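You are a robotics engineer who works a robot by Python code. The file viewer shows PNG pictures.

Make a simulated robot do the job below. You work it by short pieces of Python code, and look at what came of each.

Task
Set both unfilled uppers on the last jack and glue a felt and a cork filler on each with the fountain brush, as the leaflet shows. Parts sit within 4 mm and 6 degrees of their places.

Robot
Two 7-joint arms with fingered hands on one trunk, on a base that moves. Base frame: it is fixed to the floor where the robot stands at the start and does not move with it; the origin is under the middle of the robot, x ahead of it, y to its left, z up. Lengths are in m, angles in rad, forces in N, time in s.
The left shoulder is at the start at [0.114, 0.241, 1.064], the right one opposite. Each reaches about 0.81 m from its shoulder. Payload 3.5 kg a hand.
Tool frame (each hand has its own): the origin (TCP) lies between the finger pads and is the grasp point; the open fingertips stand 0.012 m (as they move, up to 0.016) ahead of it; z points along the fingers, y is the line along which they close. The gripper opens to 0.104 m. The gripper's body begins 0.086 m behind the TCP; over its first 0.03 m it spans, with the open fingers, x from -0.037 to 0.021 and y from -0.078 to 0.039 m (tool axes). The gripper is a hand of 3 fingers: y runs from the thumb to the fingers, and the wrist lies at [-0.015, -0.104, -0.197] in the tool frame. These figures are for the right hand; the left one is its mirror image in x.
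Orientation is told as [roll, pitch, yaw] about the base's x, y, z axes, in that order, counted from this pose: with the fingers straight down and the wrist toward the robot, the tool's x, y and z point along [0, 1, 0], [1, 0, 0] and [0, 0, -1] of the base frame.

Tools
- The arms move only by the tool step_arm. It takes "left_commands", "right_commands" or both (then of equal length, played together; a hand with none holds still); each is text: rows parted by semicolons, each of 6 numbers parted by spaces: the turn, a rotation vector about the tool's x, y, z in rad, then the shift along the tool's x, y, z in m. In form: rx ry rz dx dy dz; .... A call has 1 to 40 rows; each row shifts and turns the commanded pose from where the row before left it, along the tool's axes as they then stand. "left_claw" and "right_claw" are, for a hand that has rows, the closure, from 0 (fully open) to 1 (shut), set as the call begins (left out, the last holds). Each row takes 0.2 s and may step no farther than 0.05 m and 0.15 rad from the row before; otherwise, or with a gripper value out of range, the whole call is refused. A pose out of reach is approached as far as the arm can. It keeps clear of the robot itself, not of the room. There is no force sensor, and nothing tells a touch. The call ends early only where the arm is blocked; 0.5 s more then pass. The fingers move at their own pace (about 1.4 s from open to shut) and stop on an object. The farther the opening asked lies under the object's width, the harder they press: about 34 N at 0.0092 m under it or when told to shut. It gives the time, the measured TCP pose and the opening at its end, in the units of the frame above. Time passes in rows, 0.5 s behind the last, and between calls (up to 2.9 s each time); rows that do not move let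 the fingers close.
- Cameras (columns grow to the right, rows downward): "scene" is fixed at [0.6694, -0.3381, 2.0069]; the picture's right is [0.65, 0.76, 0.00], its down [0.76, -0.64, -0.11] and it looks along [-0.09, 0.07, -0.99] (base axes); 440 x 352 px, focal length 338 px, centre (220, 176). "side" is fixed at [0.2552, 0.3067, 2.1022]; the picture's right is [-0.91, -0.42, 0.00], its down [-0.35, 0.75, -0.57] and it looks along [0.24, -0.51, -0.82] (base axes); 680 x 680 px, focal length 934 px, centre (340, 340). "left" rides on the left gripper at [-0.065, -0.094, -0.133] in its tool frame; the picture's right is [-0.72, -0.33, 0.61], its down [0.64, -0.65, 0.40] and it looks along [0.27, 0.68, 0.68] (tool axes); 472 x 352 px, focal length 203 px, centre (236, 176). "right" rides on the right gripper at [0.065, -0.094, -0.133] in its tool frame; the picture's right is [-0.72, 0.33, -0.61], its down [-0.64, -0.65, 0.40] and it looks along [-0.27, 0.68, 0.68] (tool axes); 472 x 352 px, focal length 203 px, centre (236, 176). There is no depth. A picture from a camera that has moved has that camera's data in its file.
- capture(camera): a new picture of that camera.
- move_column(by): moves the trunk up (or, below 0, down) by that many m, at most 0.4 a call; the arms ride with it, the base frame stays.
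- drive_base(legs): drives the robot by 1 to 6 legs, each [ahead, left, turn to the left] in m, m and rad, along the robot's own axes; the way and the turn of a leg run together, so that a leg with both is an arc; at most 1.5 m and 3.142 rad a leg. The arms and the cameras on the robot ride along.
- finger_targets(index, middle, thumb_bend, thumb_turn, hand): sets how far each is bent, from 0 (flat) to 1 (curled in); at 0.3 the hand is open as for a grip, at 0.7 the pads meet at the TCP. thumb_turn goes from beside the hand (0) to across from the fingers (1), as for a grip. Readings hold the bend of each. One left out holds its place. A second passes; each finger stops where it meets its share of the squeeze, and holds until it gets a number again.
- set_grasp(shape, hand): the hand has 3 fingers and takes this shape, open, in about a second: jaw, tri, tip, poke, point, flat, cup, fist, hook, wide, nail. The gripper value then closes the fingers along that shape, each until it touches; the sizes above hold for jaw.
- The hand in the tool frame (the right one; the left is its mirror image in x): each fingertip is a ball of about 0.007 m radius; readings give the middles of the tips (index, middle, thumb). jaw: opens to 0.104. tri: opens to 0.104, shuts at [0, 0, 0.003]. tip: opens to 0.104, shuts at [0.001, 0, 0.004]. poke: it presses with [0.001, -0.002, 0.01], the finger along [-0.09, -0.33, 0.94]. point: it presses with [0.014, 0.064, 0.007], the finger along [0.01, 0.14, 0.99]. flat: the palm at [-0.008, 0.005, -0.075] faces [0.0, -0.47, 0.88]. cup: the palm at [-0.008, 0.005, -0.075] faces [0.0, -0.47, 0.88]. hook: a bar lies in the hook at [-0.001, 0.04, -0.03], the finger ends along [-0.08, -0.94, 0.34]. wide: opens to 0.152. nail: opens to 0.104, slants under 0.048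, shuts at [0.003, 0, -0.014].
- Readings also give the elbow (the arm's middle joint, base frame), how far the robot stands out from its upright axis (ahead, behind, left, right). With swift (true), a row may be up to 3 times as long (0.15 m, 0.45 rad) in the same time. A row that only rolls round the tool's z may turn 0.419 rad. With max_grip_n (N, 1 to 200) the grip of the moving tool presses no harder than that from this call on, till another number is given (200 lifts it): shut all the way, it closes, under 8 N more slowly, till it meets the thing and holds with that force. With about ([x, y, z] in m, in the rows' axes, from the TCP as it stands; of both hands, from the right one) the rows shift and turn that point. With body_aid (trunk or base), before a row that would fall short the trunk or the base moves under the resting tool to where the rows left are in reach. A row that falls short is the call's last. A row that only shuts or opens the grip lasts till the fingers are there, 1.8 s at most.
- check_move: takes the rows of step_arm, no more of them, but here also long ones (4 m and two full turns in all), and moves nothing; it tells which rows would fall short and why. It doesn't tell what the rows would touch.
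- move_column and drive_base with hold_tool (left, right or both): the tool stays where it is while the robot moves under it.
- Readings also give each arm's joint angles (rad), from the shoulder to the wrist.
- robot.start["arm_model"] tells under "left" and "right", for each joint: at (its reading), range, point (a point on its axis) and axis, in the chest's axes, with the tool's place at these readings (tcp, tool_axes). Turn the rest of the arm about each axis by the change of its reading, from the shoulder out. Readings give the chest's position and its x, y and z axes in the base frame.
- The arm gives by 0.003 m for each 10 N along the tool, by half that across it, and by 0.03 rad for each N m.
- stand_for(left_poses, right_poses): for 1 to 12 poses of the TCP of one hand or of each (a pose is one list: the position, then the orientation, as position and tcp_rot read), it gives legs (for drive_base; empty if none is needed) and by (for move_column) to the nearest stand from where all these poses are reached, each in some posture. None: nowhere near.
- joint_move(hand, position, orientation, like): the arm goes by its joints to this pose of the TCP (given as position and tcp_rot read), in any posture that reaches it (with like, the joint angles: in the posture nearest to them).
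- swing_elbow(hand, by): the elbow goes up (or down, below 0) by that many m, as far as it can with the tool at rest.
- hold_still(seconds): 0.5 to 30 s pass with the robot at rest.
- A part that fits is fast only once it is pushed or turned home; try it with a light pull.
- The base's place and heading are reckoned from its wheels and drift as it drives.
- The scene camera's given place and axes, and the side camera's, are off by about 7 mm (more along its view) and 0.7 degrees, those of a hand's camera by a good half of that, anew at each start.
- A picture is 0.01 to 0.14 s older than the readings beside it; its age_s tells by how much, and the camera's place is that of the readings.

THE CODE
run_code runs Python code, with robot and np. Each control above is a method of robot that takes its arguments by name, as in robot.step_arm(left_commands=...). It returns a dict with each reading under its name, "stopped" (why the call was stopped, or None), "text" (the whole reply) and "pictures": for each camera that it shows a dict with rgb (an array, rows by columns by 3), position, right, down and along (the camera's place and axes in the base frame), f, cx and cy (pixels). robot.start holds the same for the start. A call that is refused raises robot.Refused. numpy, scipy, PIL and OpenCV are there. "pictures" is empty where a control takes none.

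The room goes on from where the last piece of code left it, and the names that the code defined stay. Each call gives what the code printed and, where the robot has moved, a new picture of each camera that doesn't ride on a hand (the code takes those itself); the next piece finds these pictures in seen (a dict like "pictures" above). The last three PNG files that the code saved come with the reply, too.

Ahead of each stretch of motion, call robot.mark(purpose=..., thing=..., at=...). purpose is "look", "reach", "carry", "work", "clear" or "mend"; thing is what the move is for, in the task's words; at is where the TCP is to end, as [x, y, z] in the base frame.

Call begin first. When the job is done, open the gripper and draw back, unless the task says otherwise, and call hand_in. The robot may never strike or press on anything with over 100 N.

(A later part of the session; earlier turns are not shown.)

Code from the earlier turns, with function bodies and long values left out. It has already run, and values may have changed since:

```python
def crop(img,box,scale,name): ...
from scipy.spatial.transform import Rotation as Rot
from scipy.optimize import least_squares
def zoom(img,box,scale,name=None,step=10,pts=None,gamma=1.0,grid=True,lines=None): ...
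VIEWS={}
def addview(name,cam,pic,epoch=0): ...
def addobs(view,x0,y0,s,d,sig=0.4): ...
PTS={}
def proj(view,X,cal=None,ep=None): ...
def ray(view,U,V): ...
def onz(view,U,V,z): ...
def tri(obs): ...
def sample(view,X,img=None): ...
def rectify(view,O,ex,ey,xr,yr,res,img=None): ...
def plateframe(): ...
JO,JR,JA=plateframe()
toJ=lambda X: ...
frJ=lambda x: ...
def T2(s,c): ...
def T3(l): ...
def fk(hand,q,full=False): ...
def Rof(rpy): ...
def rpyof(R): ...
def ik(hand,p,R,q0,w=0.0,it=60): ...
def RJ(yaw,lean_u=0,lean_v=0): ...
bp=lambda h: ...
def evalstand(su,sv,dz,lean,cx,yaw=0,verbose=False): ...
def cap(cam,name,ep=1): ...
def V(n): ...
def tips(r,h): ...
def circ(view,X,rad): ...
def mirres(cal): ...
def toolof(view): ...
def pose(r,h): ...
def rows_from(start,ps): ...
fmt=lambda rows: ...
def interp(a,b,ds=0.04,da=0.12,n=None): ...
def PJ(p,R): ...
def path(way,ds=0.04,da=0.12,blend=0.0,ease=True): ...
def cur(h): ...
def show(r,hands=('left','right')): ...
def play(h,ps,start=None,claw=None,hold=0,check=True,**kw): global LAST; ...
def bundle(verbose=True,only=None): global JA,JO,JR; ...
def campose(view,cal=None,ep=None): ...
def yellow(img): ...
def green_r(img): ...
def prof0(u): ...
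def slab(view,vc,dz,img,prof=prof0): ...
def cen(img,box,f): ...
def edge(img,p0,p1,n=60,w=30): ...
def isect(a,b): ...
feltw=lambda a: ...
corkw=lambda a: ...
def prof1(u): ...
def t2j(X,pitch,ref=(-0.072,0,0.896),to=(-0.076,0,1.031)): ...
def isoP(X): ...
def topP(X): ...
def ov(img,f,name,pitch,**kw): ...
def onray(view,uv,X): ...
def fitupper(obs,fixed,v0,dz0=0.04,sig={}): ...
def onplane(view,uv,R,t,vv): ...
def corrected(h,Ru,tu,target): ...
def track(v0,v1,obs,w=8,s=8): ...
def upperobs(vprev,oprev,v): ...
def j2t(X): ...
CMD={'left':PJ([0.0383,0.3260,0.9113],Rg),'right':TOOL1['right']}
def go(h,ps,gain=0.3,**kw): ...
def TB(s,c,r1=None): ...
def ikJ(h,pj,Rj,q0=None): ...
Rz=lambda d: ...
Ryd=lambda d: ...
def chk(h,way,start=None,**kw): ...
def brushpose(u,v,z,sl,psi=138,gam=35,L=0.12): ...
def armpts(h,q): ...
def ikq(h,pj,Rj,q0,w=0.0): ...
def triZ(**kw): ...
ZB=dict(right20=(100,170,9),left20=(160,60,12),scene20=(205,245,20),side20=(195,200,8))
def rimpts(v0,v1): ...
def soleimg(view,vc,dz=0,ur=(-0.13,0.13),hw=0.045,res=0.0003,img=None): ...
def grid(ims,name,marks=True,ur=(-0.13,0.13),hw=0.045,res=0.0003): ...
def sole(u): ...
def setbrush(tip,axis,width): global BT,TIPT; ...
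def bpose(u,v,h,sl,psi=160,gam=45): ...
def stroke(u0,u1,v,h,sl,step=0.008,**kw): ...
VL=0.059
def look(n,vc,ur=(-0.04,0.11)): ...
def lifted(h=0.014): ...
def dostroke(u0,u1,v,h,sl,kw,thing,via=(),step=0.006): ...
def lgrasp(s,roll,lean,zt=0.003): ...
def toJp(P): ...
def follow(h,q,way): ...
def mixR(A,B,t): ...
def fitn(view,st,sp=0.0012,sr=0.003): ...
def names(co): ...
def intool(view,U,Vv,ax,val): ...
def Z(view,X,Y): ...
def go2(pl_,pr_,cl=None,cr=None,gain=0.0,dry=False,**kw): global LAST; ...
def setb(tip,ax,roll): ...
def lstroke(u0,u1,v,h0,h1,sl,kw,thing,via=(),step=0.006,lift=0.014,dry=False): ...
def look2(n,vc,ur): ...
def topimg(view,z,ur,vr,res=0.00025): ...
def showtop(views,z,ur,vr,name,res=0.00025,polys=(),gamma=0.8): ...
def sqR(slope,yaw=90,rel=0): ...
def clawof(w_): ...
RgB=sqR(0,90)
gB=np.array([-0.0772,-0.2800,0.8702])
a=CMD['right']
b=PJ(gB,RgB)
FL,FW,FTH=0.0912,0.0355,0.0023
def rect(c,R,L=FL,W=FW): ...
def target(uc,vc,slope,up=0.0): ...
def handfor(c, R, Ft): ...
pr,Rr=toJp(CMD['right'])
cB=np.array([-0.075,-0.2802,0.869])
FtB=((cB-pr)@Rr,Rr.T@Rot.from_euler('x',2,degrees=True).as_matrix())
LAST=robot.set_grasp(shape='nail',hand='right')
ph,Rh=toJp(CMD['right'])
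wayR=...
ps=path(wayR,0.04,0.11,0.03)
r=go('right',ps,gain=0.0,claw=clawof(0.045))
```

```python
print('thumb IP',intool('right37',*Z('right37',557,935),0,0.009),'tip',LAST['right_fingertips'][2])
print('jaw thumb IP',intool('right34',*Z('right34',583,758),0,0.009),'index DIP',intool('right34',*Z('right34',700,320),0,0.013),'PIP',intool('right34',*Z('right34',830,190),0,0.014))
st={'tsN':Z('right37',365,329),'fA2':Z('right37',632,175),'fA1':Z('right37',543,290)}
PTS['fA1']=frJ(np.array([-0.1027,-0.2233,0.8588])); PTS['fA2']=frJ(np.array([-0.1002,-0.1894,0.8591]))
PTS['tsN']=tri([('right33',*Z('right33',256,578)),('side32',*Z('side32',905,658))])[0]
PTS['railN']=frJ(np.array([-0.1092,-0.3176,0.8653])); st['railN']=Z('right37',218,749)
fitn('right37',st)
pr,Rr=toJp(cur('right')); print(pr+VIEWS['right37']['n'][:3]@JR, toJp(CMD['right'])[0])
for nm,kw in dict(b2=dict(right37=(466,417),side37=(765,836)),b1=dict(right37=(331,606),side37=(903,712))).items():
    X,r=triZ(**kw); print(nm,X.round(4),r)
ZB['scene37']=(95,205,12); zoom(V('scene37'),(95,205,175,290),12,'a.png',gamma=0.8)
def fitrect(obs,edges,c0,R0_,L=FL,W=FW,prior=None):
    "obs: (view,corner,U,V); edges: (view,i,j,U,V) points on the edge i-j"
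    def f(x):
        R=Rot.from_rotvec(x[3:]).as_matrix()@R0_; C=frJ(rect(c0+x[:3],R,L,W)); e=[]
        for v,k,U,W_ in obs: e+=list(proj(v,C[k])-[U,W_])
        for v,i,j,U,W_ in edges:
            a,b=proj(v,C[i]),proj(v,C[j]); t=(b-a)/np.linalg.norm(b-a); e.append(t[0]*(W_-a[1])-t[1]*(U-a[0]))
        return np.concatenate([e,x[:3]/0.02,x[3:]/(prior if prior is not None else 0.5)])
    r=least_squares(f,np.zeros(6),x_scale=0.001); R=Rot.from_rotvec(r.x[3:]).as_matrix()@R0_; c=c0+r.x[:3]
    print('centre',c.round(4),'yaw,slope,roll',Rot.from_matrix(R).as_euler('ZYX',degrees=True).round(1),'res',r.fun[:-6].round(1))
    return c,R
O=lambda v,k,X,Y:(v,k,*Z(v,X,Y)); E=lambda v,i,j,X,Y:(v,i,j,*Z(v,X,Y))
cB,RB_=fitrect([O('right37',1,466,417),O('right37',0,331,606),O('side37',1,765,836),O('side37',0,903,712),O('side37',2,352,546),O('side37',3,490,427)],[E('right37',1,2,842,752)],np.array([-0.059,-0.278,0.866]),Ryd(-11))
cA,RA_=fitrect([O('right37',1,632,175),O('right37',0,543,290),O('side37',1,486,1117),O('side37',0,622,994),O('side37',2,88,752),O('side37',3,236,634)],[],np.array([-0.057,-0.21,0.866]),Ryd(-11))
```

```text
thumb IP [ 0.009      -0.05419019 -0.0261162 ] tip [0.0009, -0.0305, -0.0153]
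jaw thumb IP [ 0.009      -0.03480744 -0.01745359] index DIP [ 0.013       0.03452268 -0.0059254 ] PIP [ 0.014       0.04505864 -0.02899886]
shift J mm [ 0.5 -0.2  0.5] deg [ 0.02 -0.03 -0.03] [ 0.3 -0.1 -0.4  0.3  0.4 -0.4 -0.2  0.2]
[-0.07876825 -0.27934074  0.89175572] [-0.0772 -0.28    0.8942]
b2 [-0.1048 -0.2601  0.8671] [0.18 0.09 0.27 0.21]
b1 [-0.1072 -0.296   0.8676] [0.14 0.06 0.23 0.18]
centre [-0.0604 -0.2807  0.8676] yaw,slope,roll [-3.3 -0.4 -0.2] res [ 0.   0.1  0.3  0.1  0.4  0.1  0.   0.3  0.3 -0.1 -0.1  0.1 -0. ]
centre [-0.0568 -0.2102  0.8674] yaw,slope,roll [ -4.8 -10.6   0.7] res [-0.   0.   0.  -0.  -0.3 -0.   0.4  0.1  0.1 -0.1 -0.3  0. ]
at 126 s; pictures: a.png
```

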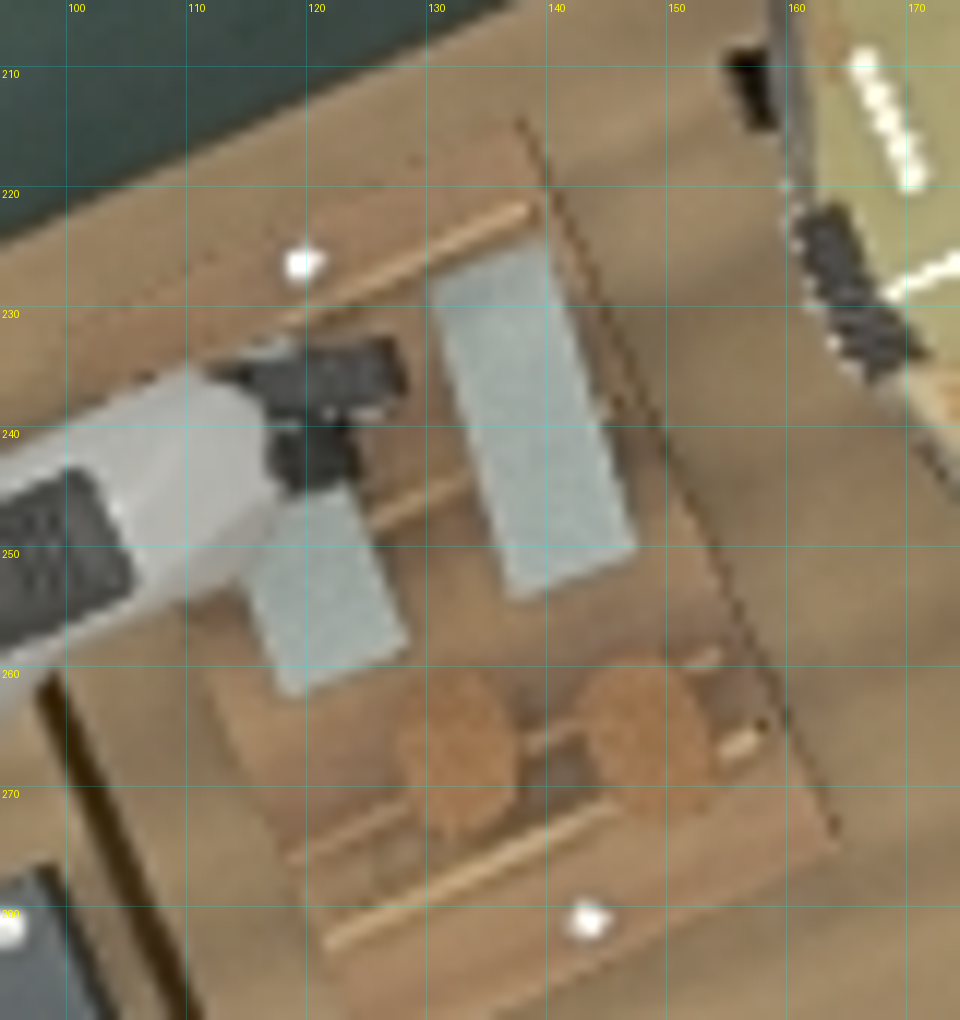

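```python
CMD['right']=(frJ(np.array([-0.0785,-0.2795,0.8920])),CMD['right'][1])
RgB=sqR(0,86.7); gB=np.array([-0.0600,-0.2807,0.8580])
robot.mark(purpose='reach',thing='felt filler',at=list(frJ(gB)))
ps=path([CMD['right'],PJ(gB+[0,0,0.018],RgB),PJ(gB,RgB)],0.014,0.1,0.008)
go('right',ps,gain=0.0)
cap('right','right38a')
r=go('right',[],hold=1,claw=1.0,max_grip_n=5)
print(r['right_fingertips'],r['right_bend'])
for c in ('right','side'): cap(c,c+'38')
ZB['right38a']=(160,130,7); zoom(V('right38a'),(160,130,300,290),7,'a.png',gamma=0.6)
ZB['right38']=(160,130,7); zoom(V('right38'),(160,130,300,290),7,'b.png',gamma=0.6)
ZB['side38']=(375,205,10); zoom(V('side38'),(375,205,485,325),10,'c.png',gamma=0.7,pts=proj('side38',frJ(rect(cB,RB_)))-0.5)
```

```text
stopped None t 127.3
right J [-0.059  -0.2801  0.8581] rpyJ [ 0.2  0.1 86.7] open 0.0447 q [1.161, 1.14, -1.456, 1.826, 1.847, -0.883, -1.079] elbow [-0.267 -0.54   1.145]
[0.2041, -0.3379, -0.251] [0.2477, -0.3482, 1.2201]
err J mm [1.  0.6 0.1] deg [-0.05  0.17  0.04]
stopped None t 128.8
right J [-0.0591 -0.2804  0.8589] rpyJ [ 0.1  0.1 86.7] open 0.0294 q [1.162, 1.141, -1.454, 1.827, 1.847, -0.883, -1.077] elbow [-0.268 -0.54   1.143]
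[0.2041, -0.3379, -0.251] [0.2477, -0.3482, 1.2201]
[[0.0017, 0.0214, -0.0133], [-0.0091, -0.0047, -0.0521], [0.002, -0.0251, -0.0144]] [0.71, 0.96, 0.5, 1.0]
at 129 s; pictures: scene, side, a.png, b.png, c.png
```

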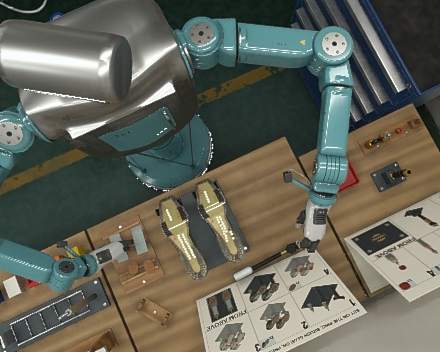

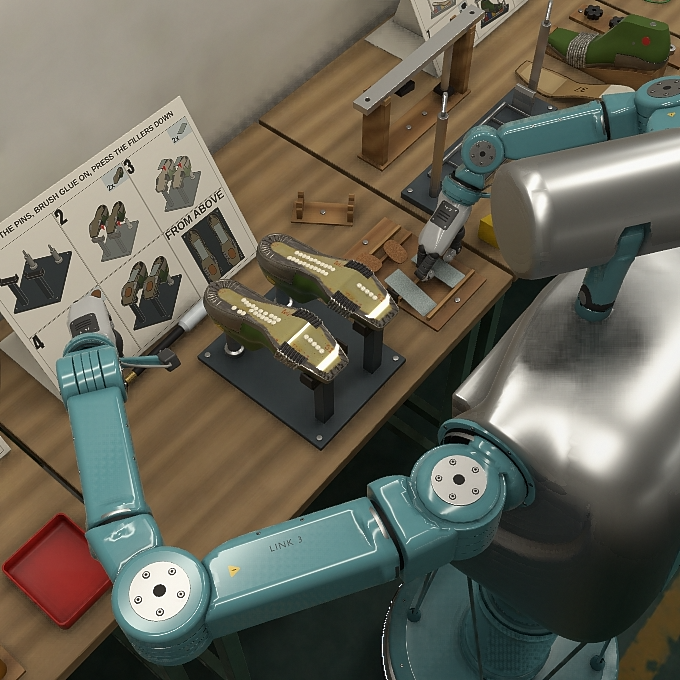

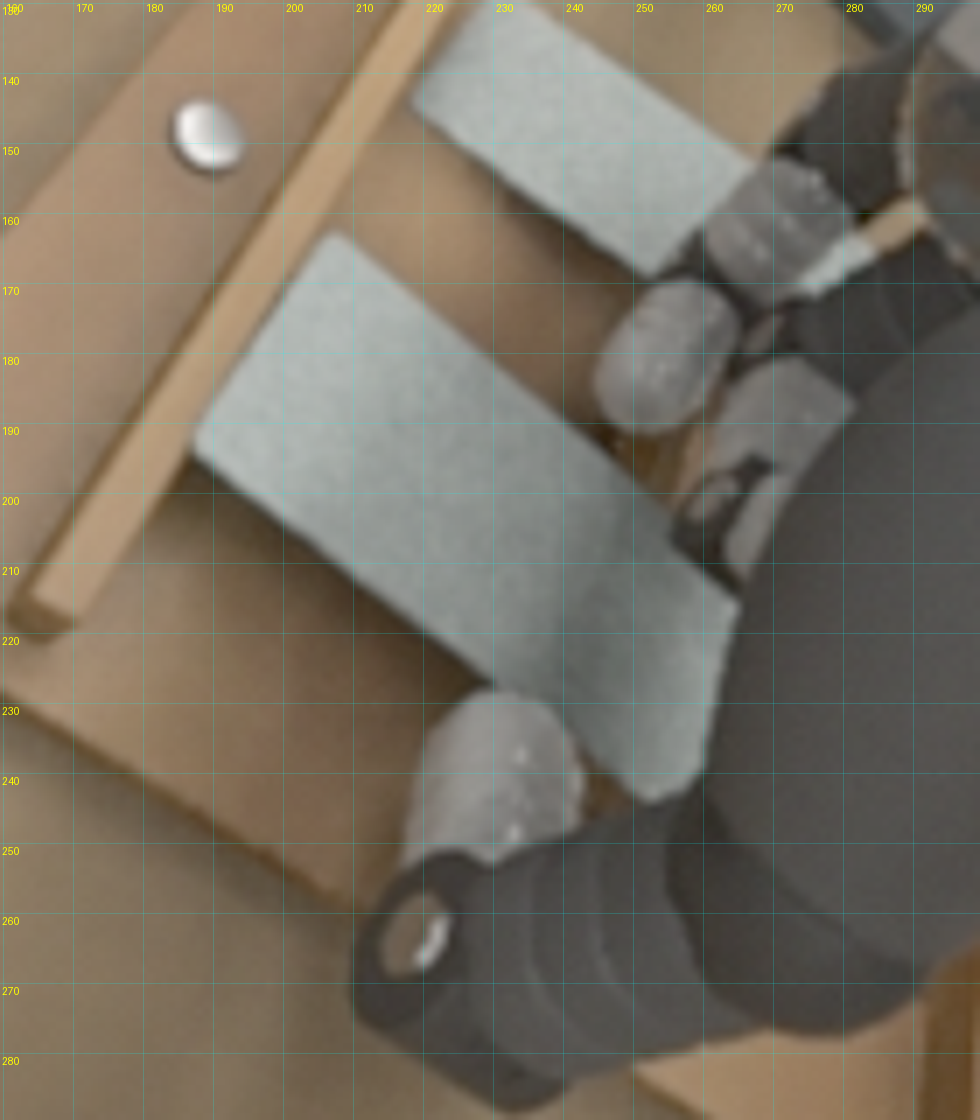

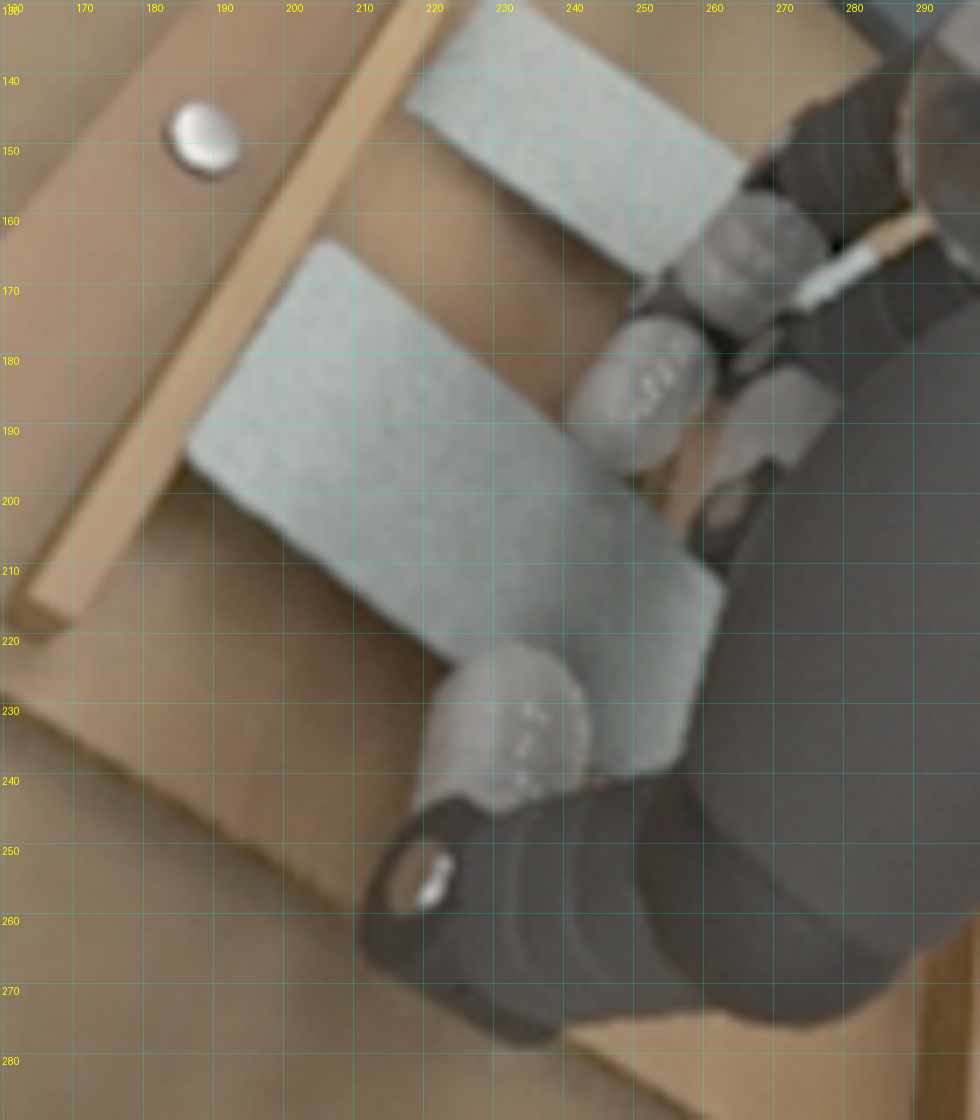

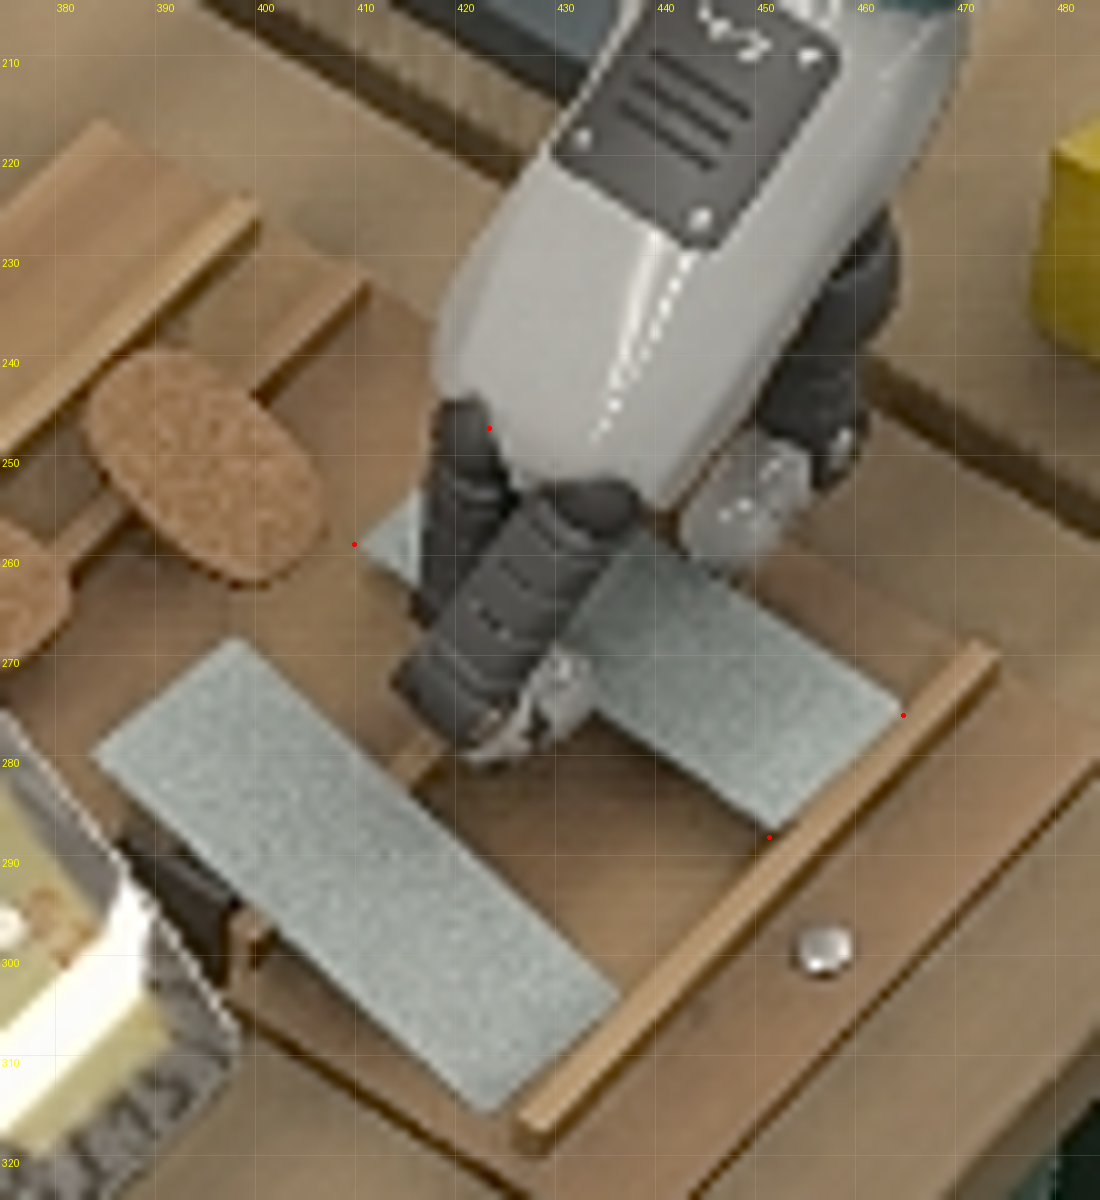

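```python
robot.mark(purpose='carry',thing='felt filler',at=list(frJ(np.array([0.026,VL,1.018]))))
r=go('right',[PJ(gB+[0,0,z],RgB) for z in(0.005,0.013,0.021,0.029)],gain=0.0)
print(r['right_fingertips'],r['right_bend'])
for c in ('right','side'): cap(c,c+'39')
ZB['right39']=(160,130,7); zoom(V('right39'),(160,130,300,290),7,'a.png',gamma=0.6)
ZB['side39']=(375,205,10); zoom(V('side39'),(375,205,485,325),10,'b.png',gamma=0.7)
```

```text
stopped None t 130.0
right J [-0.0587 -0.2801  0.8892] rpyJ [ 0.1  0.1 86.7] open 0.0292 q [1.206, 1.169, -1.421, 1.874, 1.857, -0.939, -1.028] elbow [-0.267 -0.542  1.155]
[0.2041, -0.3379, -0.251] [0.2477, -0.3481, 1.2201]
err J mm [1.3 0.6 2.2] deg [-0.05  0.06  0.04]
[[0.0017, 0.0214, -0.0133], [-0.0089, -0.0028, -0.0575], [0.002, -0.0251, -0.0144]] [0.71, 0.99, 0.5, 1.0]
at 130 s; pictures: scene, side, a.png, b.png
```

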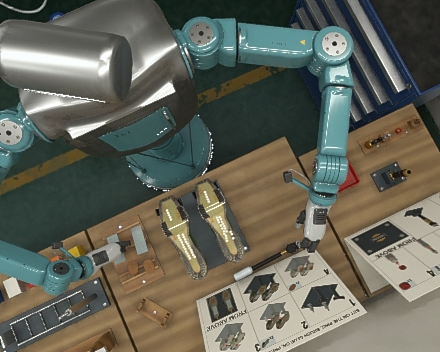

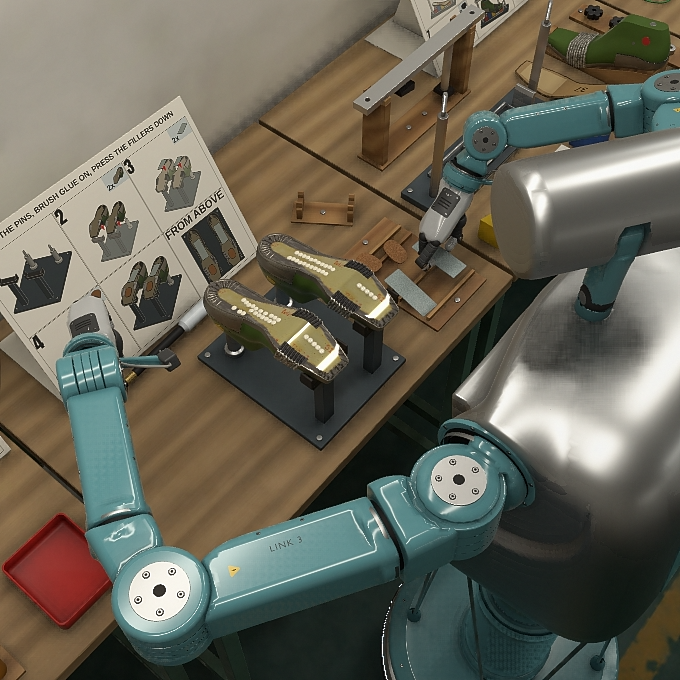

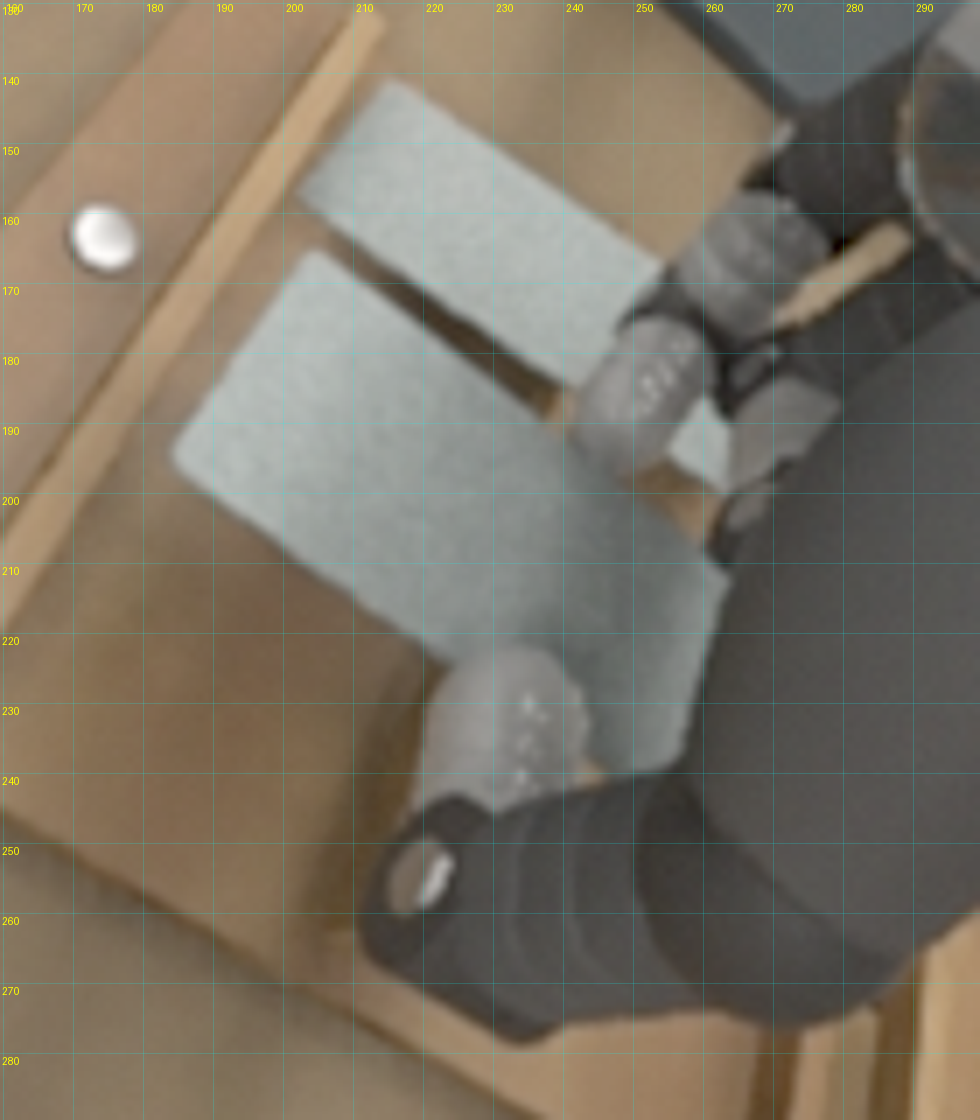

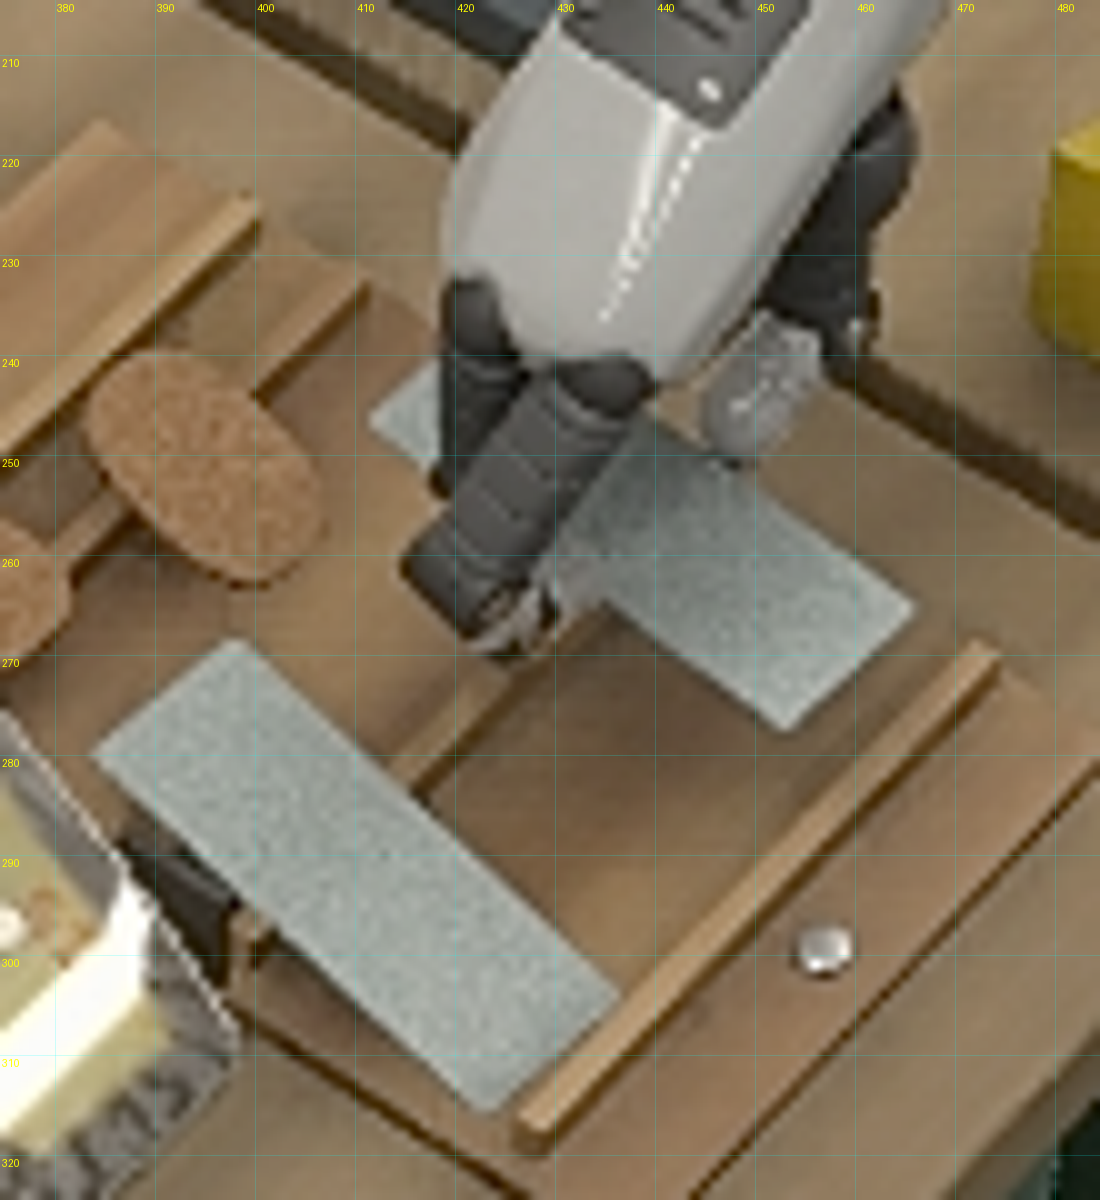

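```python
cF,RF=fitrect([O('right39',1,314,246),O('right39',0,168,455),O('side39',1,786,736),O('side39',0,919,606),O('side39',2,364,418)],[E('right39',1,2,725,573),E('right39',0,3,440,662)],np.array([-0.06,-0.28,0.897]),RB_)
pr,Rr=toJp(cur('right')); FtB=((cF-pr)@Rr,Rr.T@RF); print(FtB[0].round(4),FtB[1].round(3))
ph,Rh=handfor(*target(0.0284,VL,12.5,FTH+0.018),FtB); print(ph,Rh[:,2])
pc,Rc=toJp(CMD['right'])
wayR=[CMD['right'],PJ(pc+[0,0,0.03],Rc),PJ(np.array([-0.05,-0.228,1.05]),mixR(Rc,Rh,0.3)),PJ(np.array([-0.02,-0.12,1.085]),mixR(Rc,Rh,0.6)),PJ(ph+[0,-0.025,0.035],Rh),PJ(ph,Rh)]
ps=path(wayR,0.034,0.11,0.03)
r=go('right',ps,gain=0.0); print(r['right_fingertips'],r['right_opening'])
for c in ('right','side','scene'): cap(c,c+'40')
ZB['right40']=(110,110,6); zoom(V('right40'),(110,110,300,290),6,'a.png',gamma=0.7)
ZB['side40']=(195,250,9); zoom(V('side40'),(195,250,315,360),9,'b.png',gamma=0.8)
ZB['scene40']=(185,180,12); zoom(V('scene40'),(185,180,265,270),12,'c.png',gamma=0.8)
```

```text
centre [-0.0596 -0.2814  0.8969] yaw,slope,roll [-3.5 -3.  -0. ] res [ 0.   0.  -0.3  0.2 -0.3 -0.5  0.   0.3  0.2  0.2 -0.2  0.5]
[ 0.0008 -0.0014 -0.0077] [[-0.999 -0.005  0.053]
 [-0.005  1.     0.   ]
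 [-0.053 -0.    -0.999]]
[0.03151103 0.06037593 1.03656496] [-2.67797110e-01 -1.58728851e-04 -9.63475315e-01]
stopped None t 133.7
right J [0.0327 0.062  1.0378] rpyJ [15.5  0.  90.5] open 0.0292 q [1.639, -0.037, -1.431, 0.84, 2.051, -1.304, -0.679] elbow [-0.1   -0.238  1.208]
[0.2041, -0.3379, -0.251] [0.2477, -0.3481, 1.2203]
err J mm [1.2 1.6 1.2] deg [-0.07 -0.06  0.19]
[[0.0017, 0.0214, -0.0133], [-0.0089, -0.0028, -0.0575], [0.002, -0.0251, -0.0144]] 0.0292
at 134 s; pictures: scene, side, a.png, b.png, c.png
```

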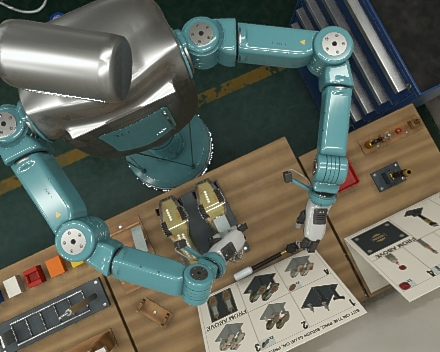

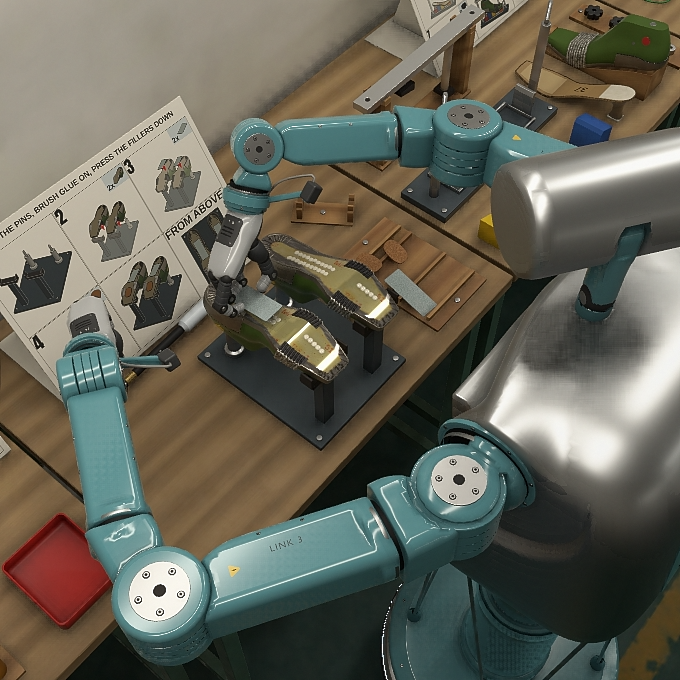

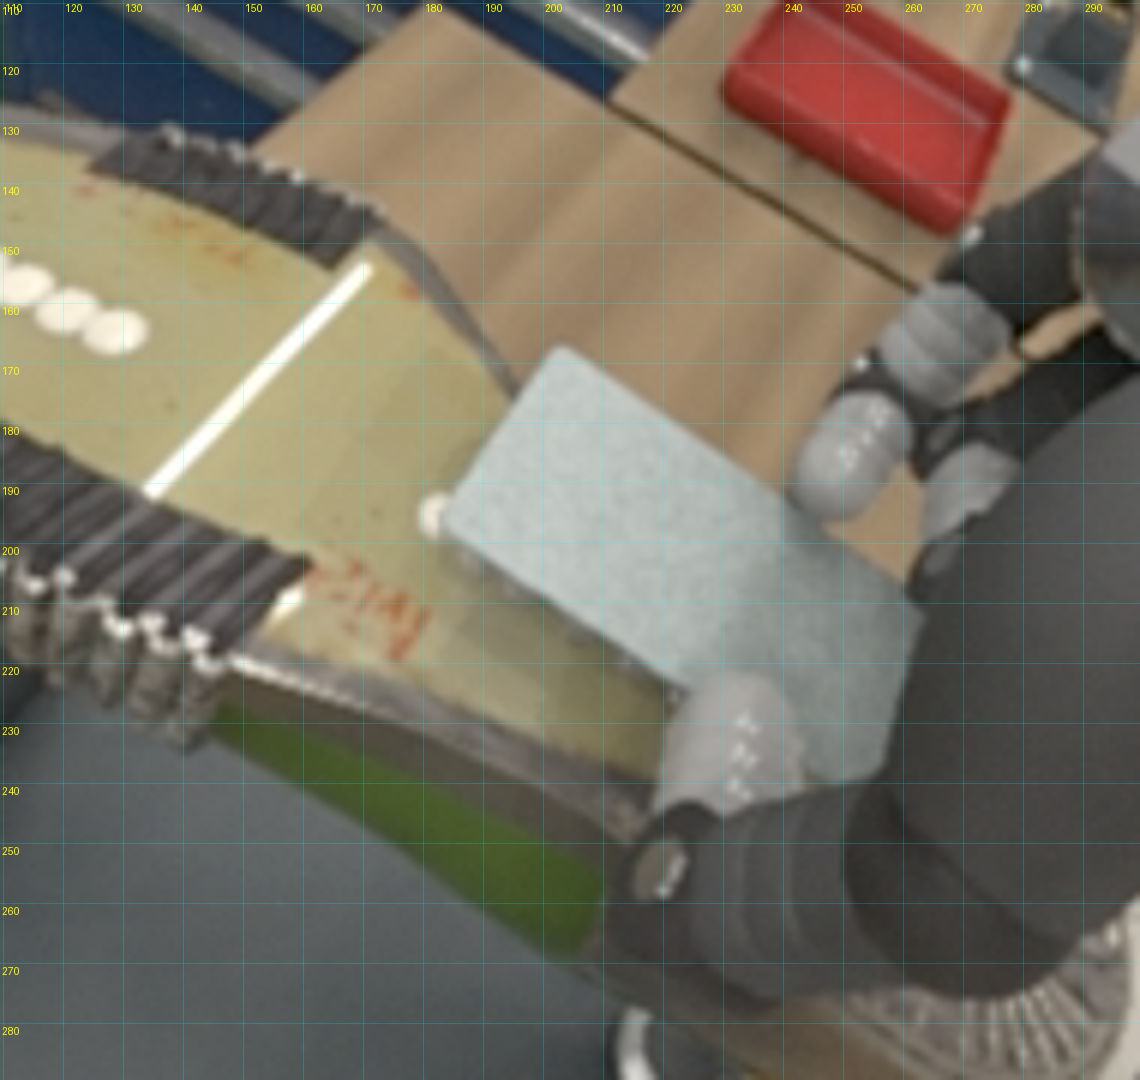

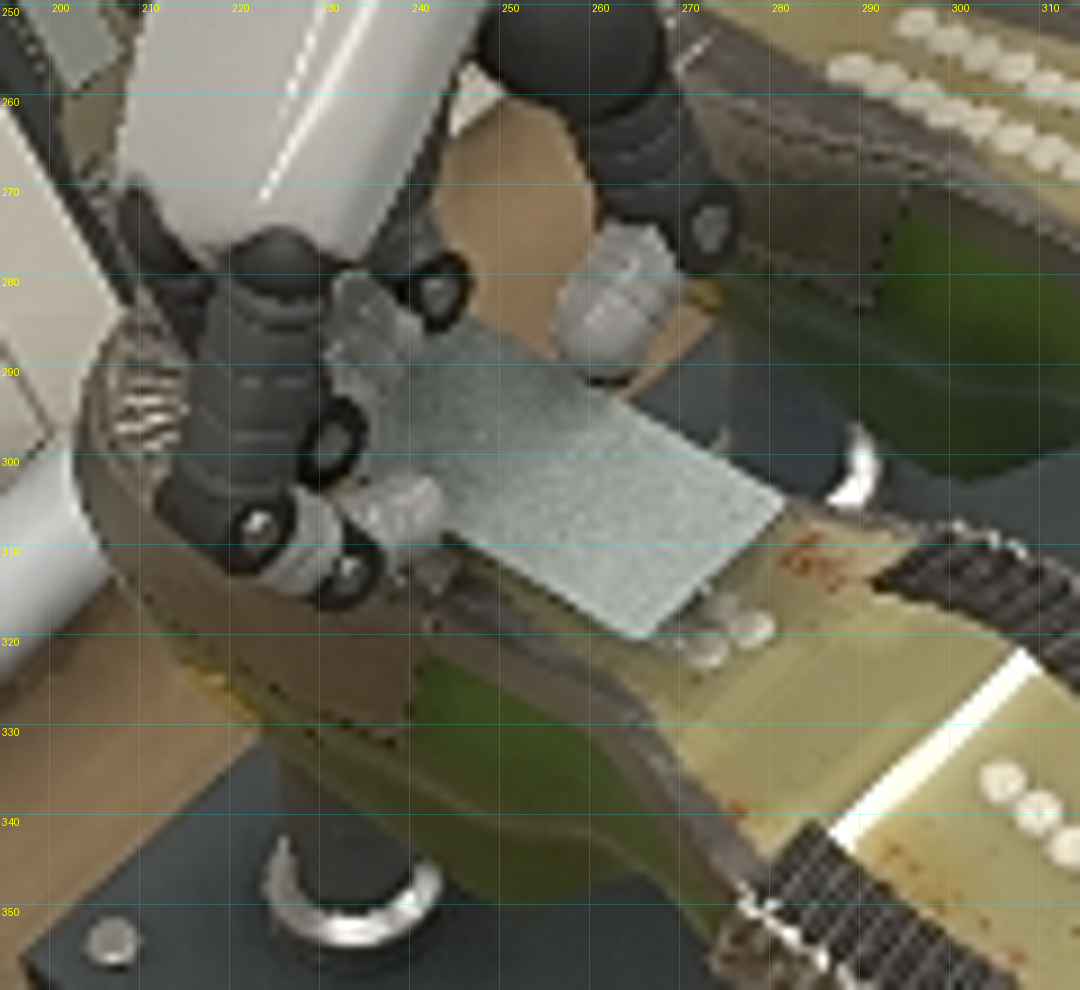

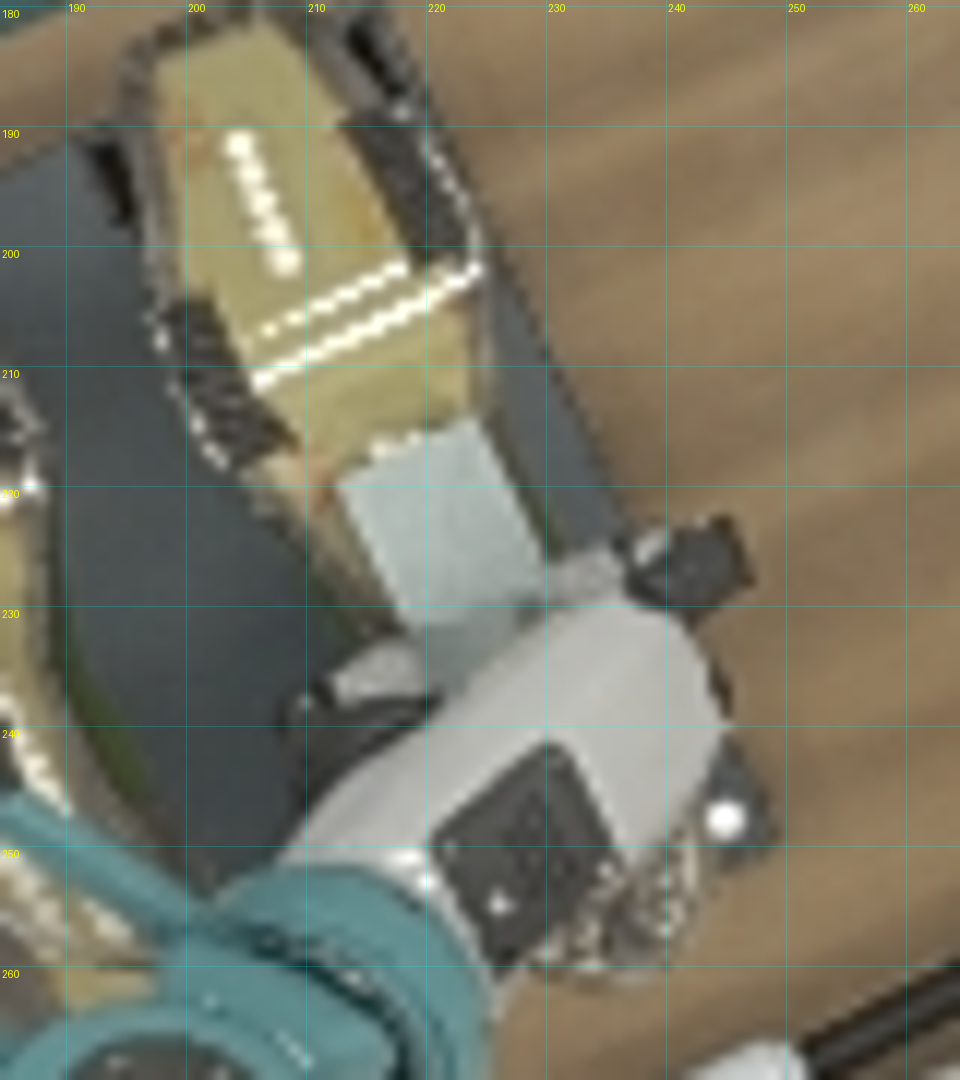

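```python
for k in('jLpLh','jLpLt','jLpRh'): print(k,(proj('right40',PTS[k])-[110,110])*6)
fitn('right40',{'jLpLh':Z('right40',335,270),'jLpLt':Z('right40',85,172),'jLpRh':Z('right40',313,556)})
cF,RF=fitrect([O('right40',1,561,342),O('right40',0,438,517),O('side40',1,636,643),O('side40',0,789,500),O('scene40',0,331,482),O('scene40',1,473,415)],[E('right40',1,2,920,610),E('right40',0,3,690,695),E('side40',1,2,446,531),E('side40',0,3,465,327),E('scene40',1,2,545,567),E('scene40',0,3,400,622)],np.array([0.032,0.06,1.045]),Ryd(12))
ct,Rt=target(0.0284,VL,12.5,FTH); print('felt - target in target axes',((cF-ct)@Rt).round(4))
print([ (u,round(float(sole(u)),4)) for u in np.arange(-0.03,0.09,0.01).round(3)])
```

```text
jLpLh [335.0456592  267.19976644]
jLpLt [ 85.76513236 171.75394273]
jLpRh [322.36327667 564.0753067 ]
shift J mm [ 1.  -0.7  1. ] deg [ 0.03 -0.01  0.08] [-0.6 -0.6 -0.2 -0.2  0.8  0.8]
centre [0.0334 0.0616 1.0446] yaw,slope,roll [ 0.6 10.2  0.1] res [ 0.1 -0.2 -0.1  0.2  0.1 -0.1  0.1 -0.1  0.5  0.   0.3 -0.  -0.1 -0.
  0.4 -0.4  0.3  0.4]
felt - target in target axes [0.0005 0.0026 0.0185]
[(np.float64(-0.03), 1.0366), (np.float64(-0.02), 1.0348), (np.float64(-0.01), 1.0328), (np.float64(0.0), 1.0307), (np.float64(0.01), 1.0286), (np.float64(0.02), 1.0263), (np.float64(0.03), 1.024), (np.float64(0.04), 1.0214), (np.float64(0.05), 1.0188), (np.float64(0.06), 1.0165), (np.float64(0.07), 1.0144), (np.float64(0.08), 1.0123)]
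at 134 s; pictures: none, as the robot has not moved
```

```python
def setdown(cF,RF,ct,Rt,thing,extra=0.0003,wopen=0.046,tilt=0.5,rise=0.008):
    pc,Rc=toJp(CMD['right']); nrm=Rt[:,2]
    rv=Rot.from_matrix(Rt@RF.T).as_rotvec(); rv=nrm*(rv@nrm)+tilt*(rv-nrm*(rv@nrm)); D=Rot.from_rotvec(rv).as_matrix()
    Rn=D@Rc; pn=ct-nrm*extra+D@(pc-cF)
    hgt=(cF-ct)@nrm
    ps=[PJ(pn+nrm*hgt*0.6,mixR(Rc,Rn,0.7)),PJ(pn+nrm*0.005,Rn),PJ(pn+nrm*0.0018,Rn),PJ(pn,Rn)]
    robot.mark(purpose='carry',thing=thing,at=list(frJ(pn)))
    r=go('right',ps,gain=0.0); print(r['right_fingertips'])
    return pn,Rn
def letgo(pn,Rn,nrm,thing,wopen=0.046,rise=0.008):
    robot.mark(purpose='clear',thing=thing,at=list(frJ(pn+nrm*rise)))
    r=go('right',[PJ(pn,Rn),PJ(pn+nrm*rise*0.4,Rn),PJ(pn+nrm*rise,Rn)],gain=0.0,claw=clawof(wopen)); print(r['right_fingertips'])
pn,Rn=setdown(cF,RF,ct,Rt,'felt filler')
for c in ('right','side'): cap(c,c+'41')
T4=frJ(rect(ct,Rt)); T4=np.vstack([T4,T4[:1]])
ZB['right41']=(110,110,6); zoom(V('right41'),(110,110,300,290),6,'a.png',gamma=0.7,lines=[proj('right41',T4)-0.5])
ZB['side41']=(195,250,9); zoom(V('side41'),(195,250,315,360),9,'b.png',gamma=0.8,lines=[proj('side41',T4)-0.5])
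```

```text
stopped None t 134.7
right J [0.0285 0.057  1.0188] rpyJ [16.4  0.  89.8] open 0.0292 q [1.6, -0.01, -1.436, 0.881, 2.035, -1.278, -0.665] elbow [-0.1   -0.243  1.196]
[0.2041, -0.3379, -0.251] [0.2477, -0.3483, 1.2203]
err J mm [ 1.7 -0.8  0.5] deg [ 0.05 -0.28  0.04]
[[0.0017, 0.0214, -0.0133], [-0.0089, -0.0028, -0.0575], [0.002, -0.0251, -0.0144]]
at 135 s; pictures: scene, side, a.png, b.png
```

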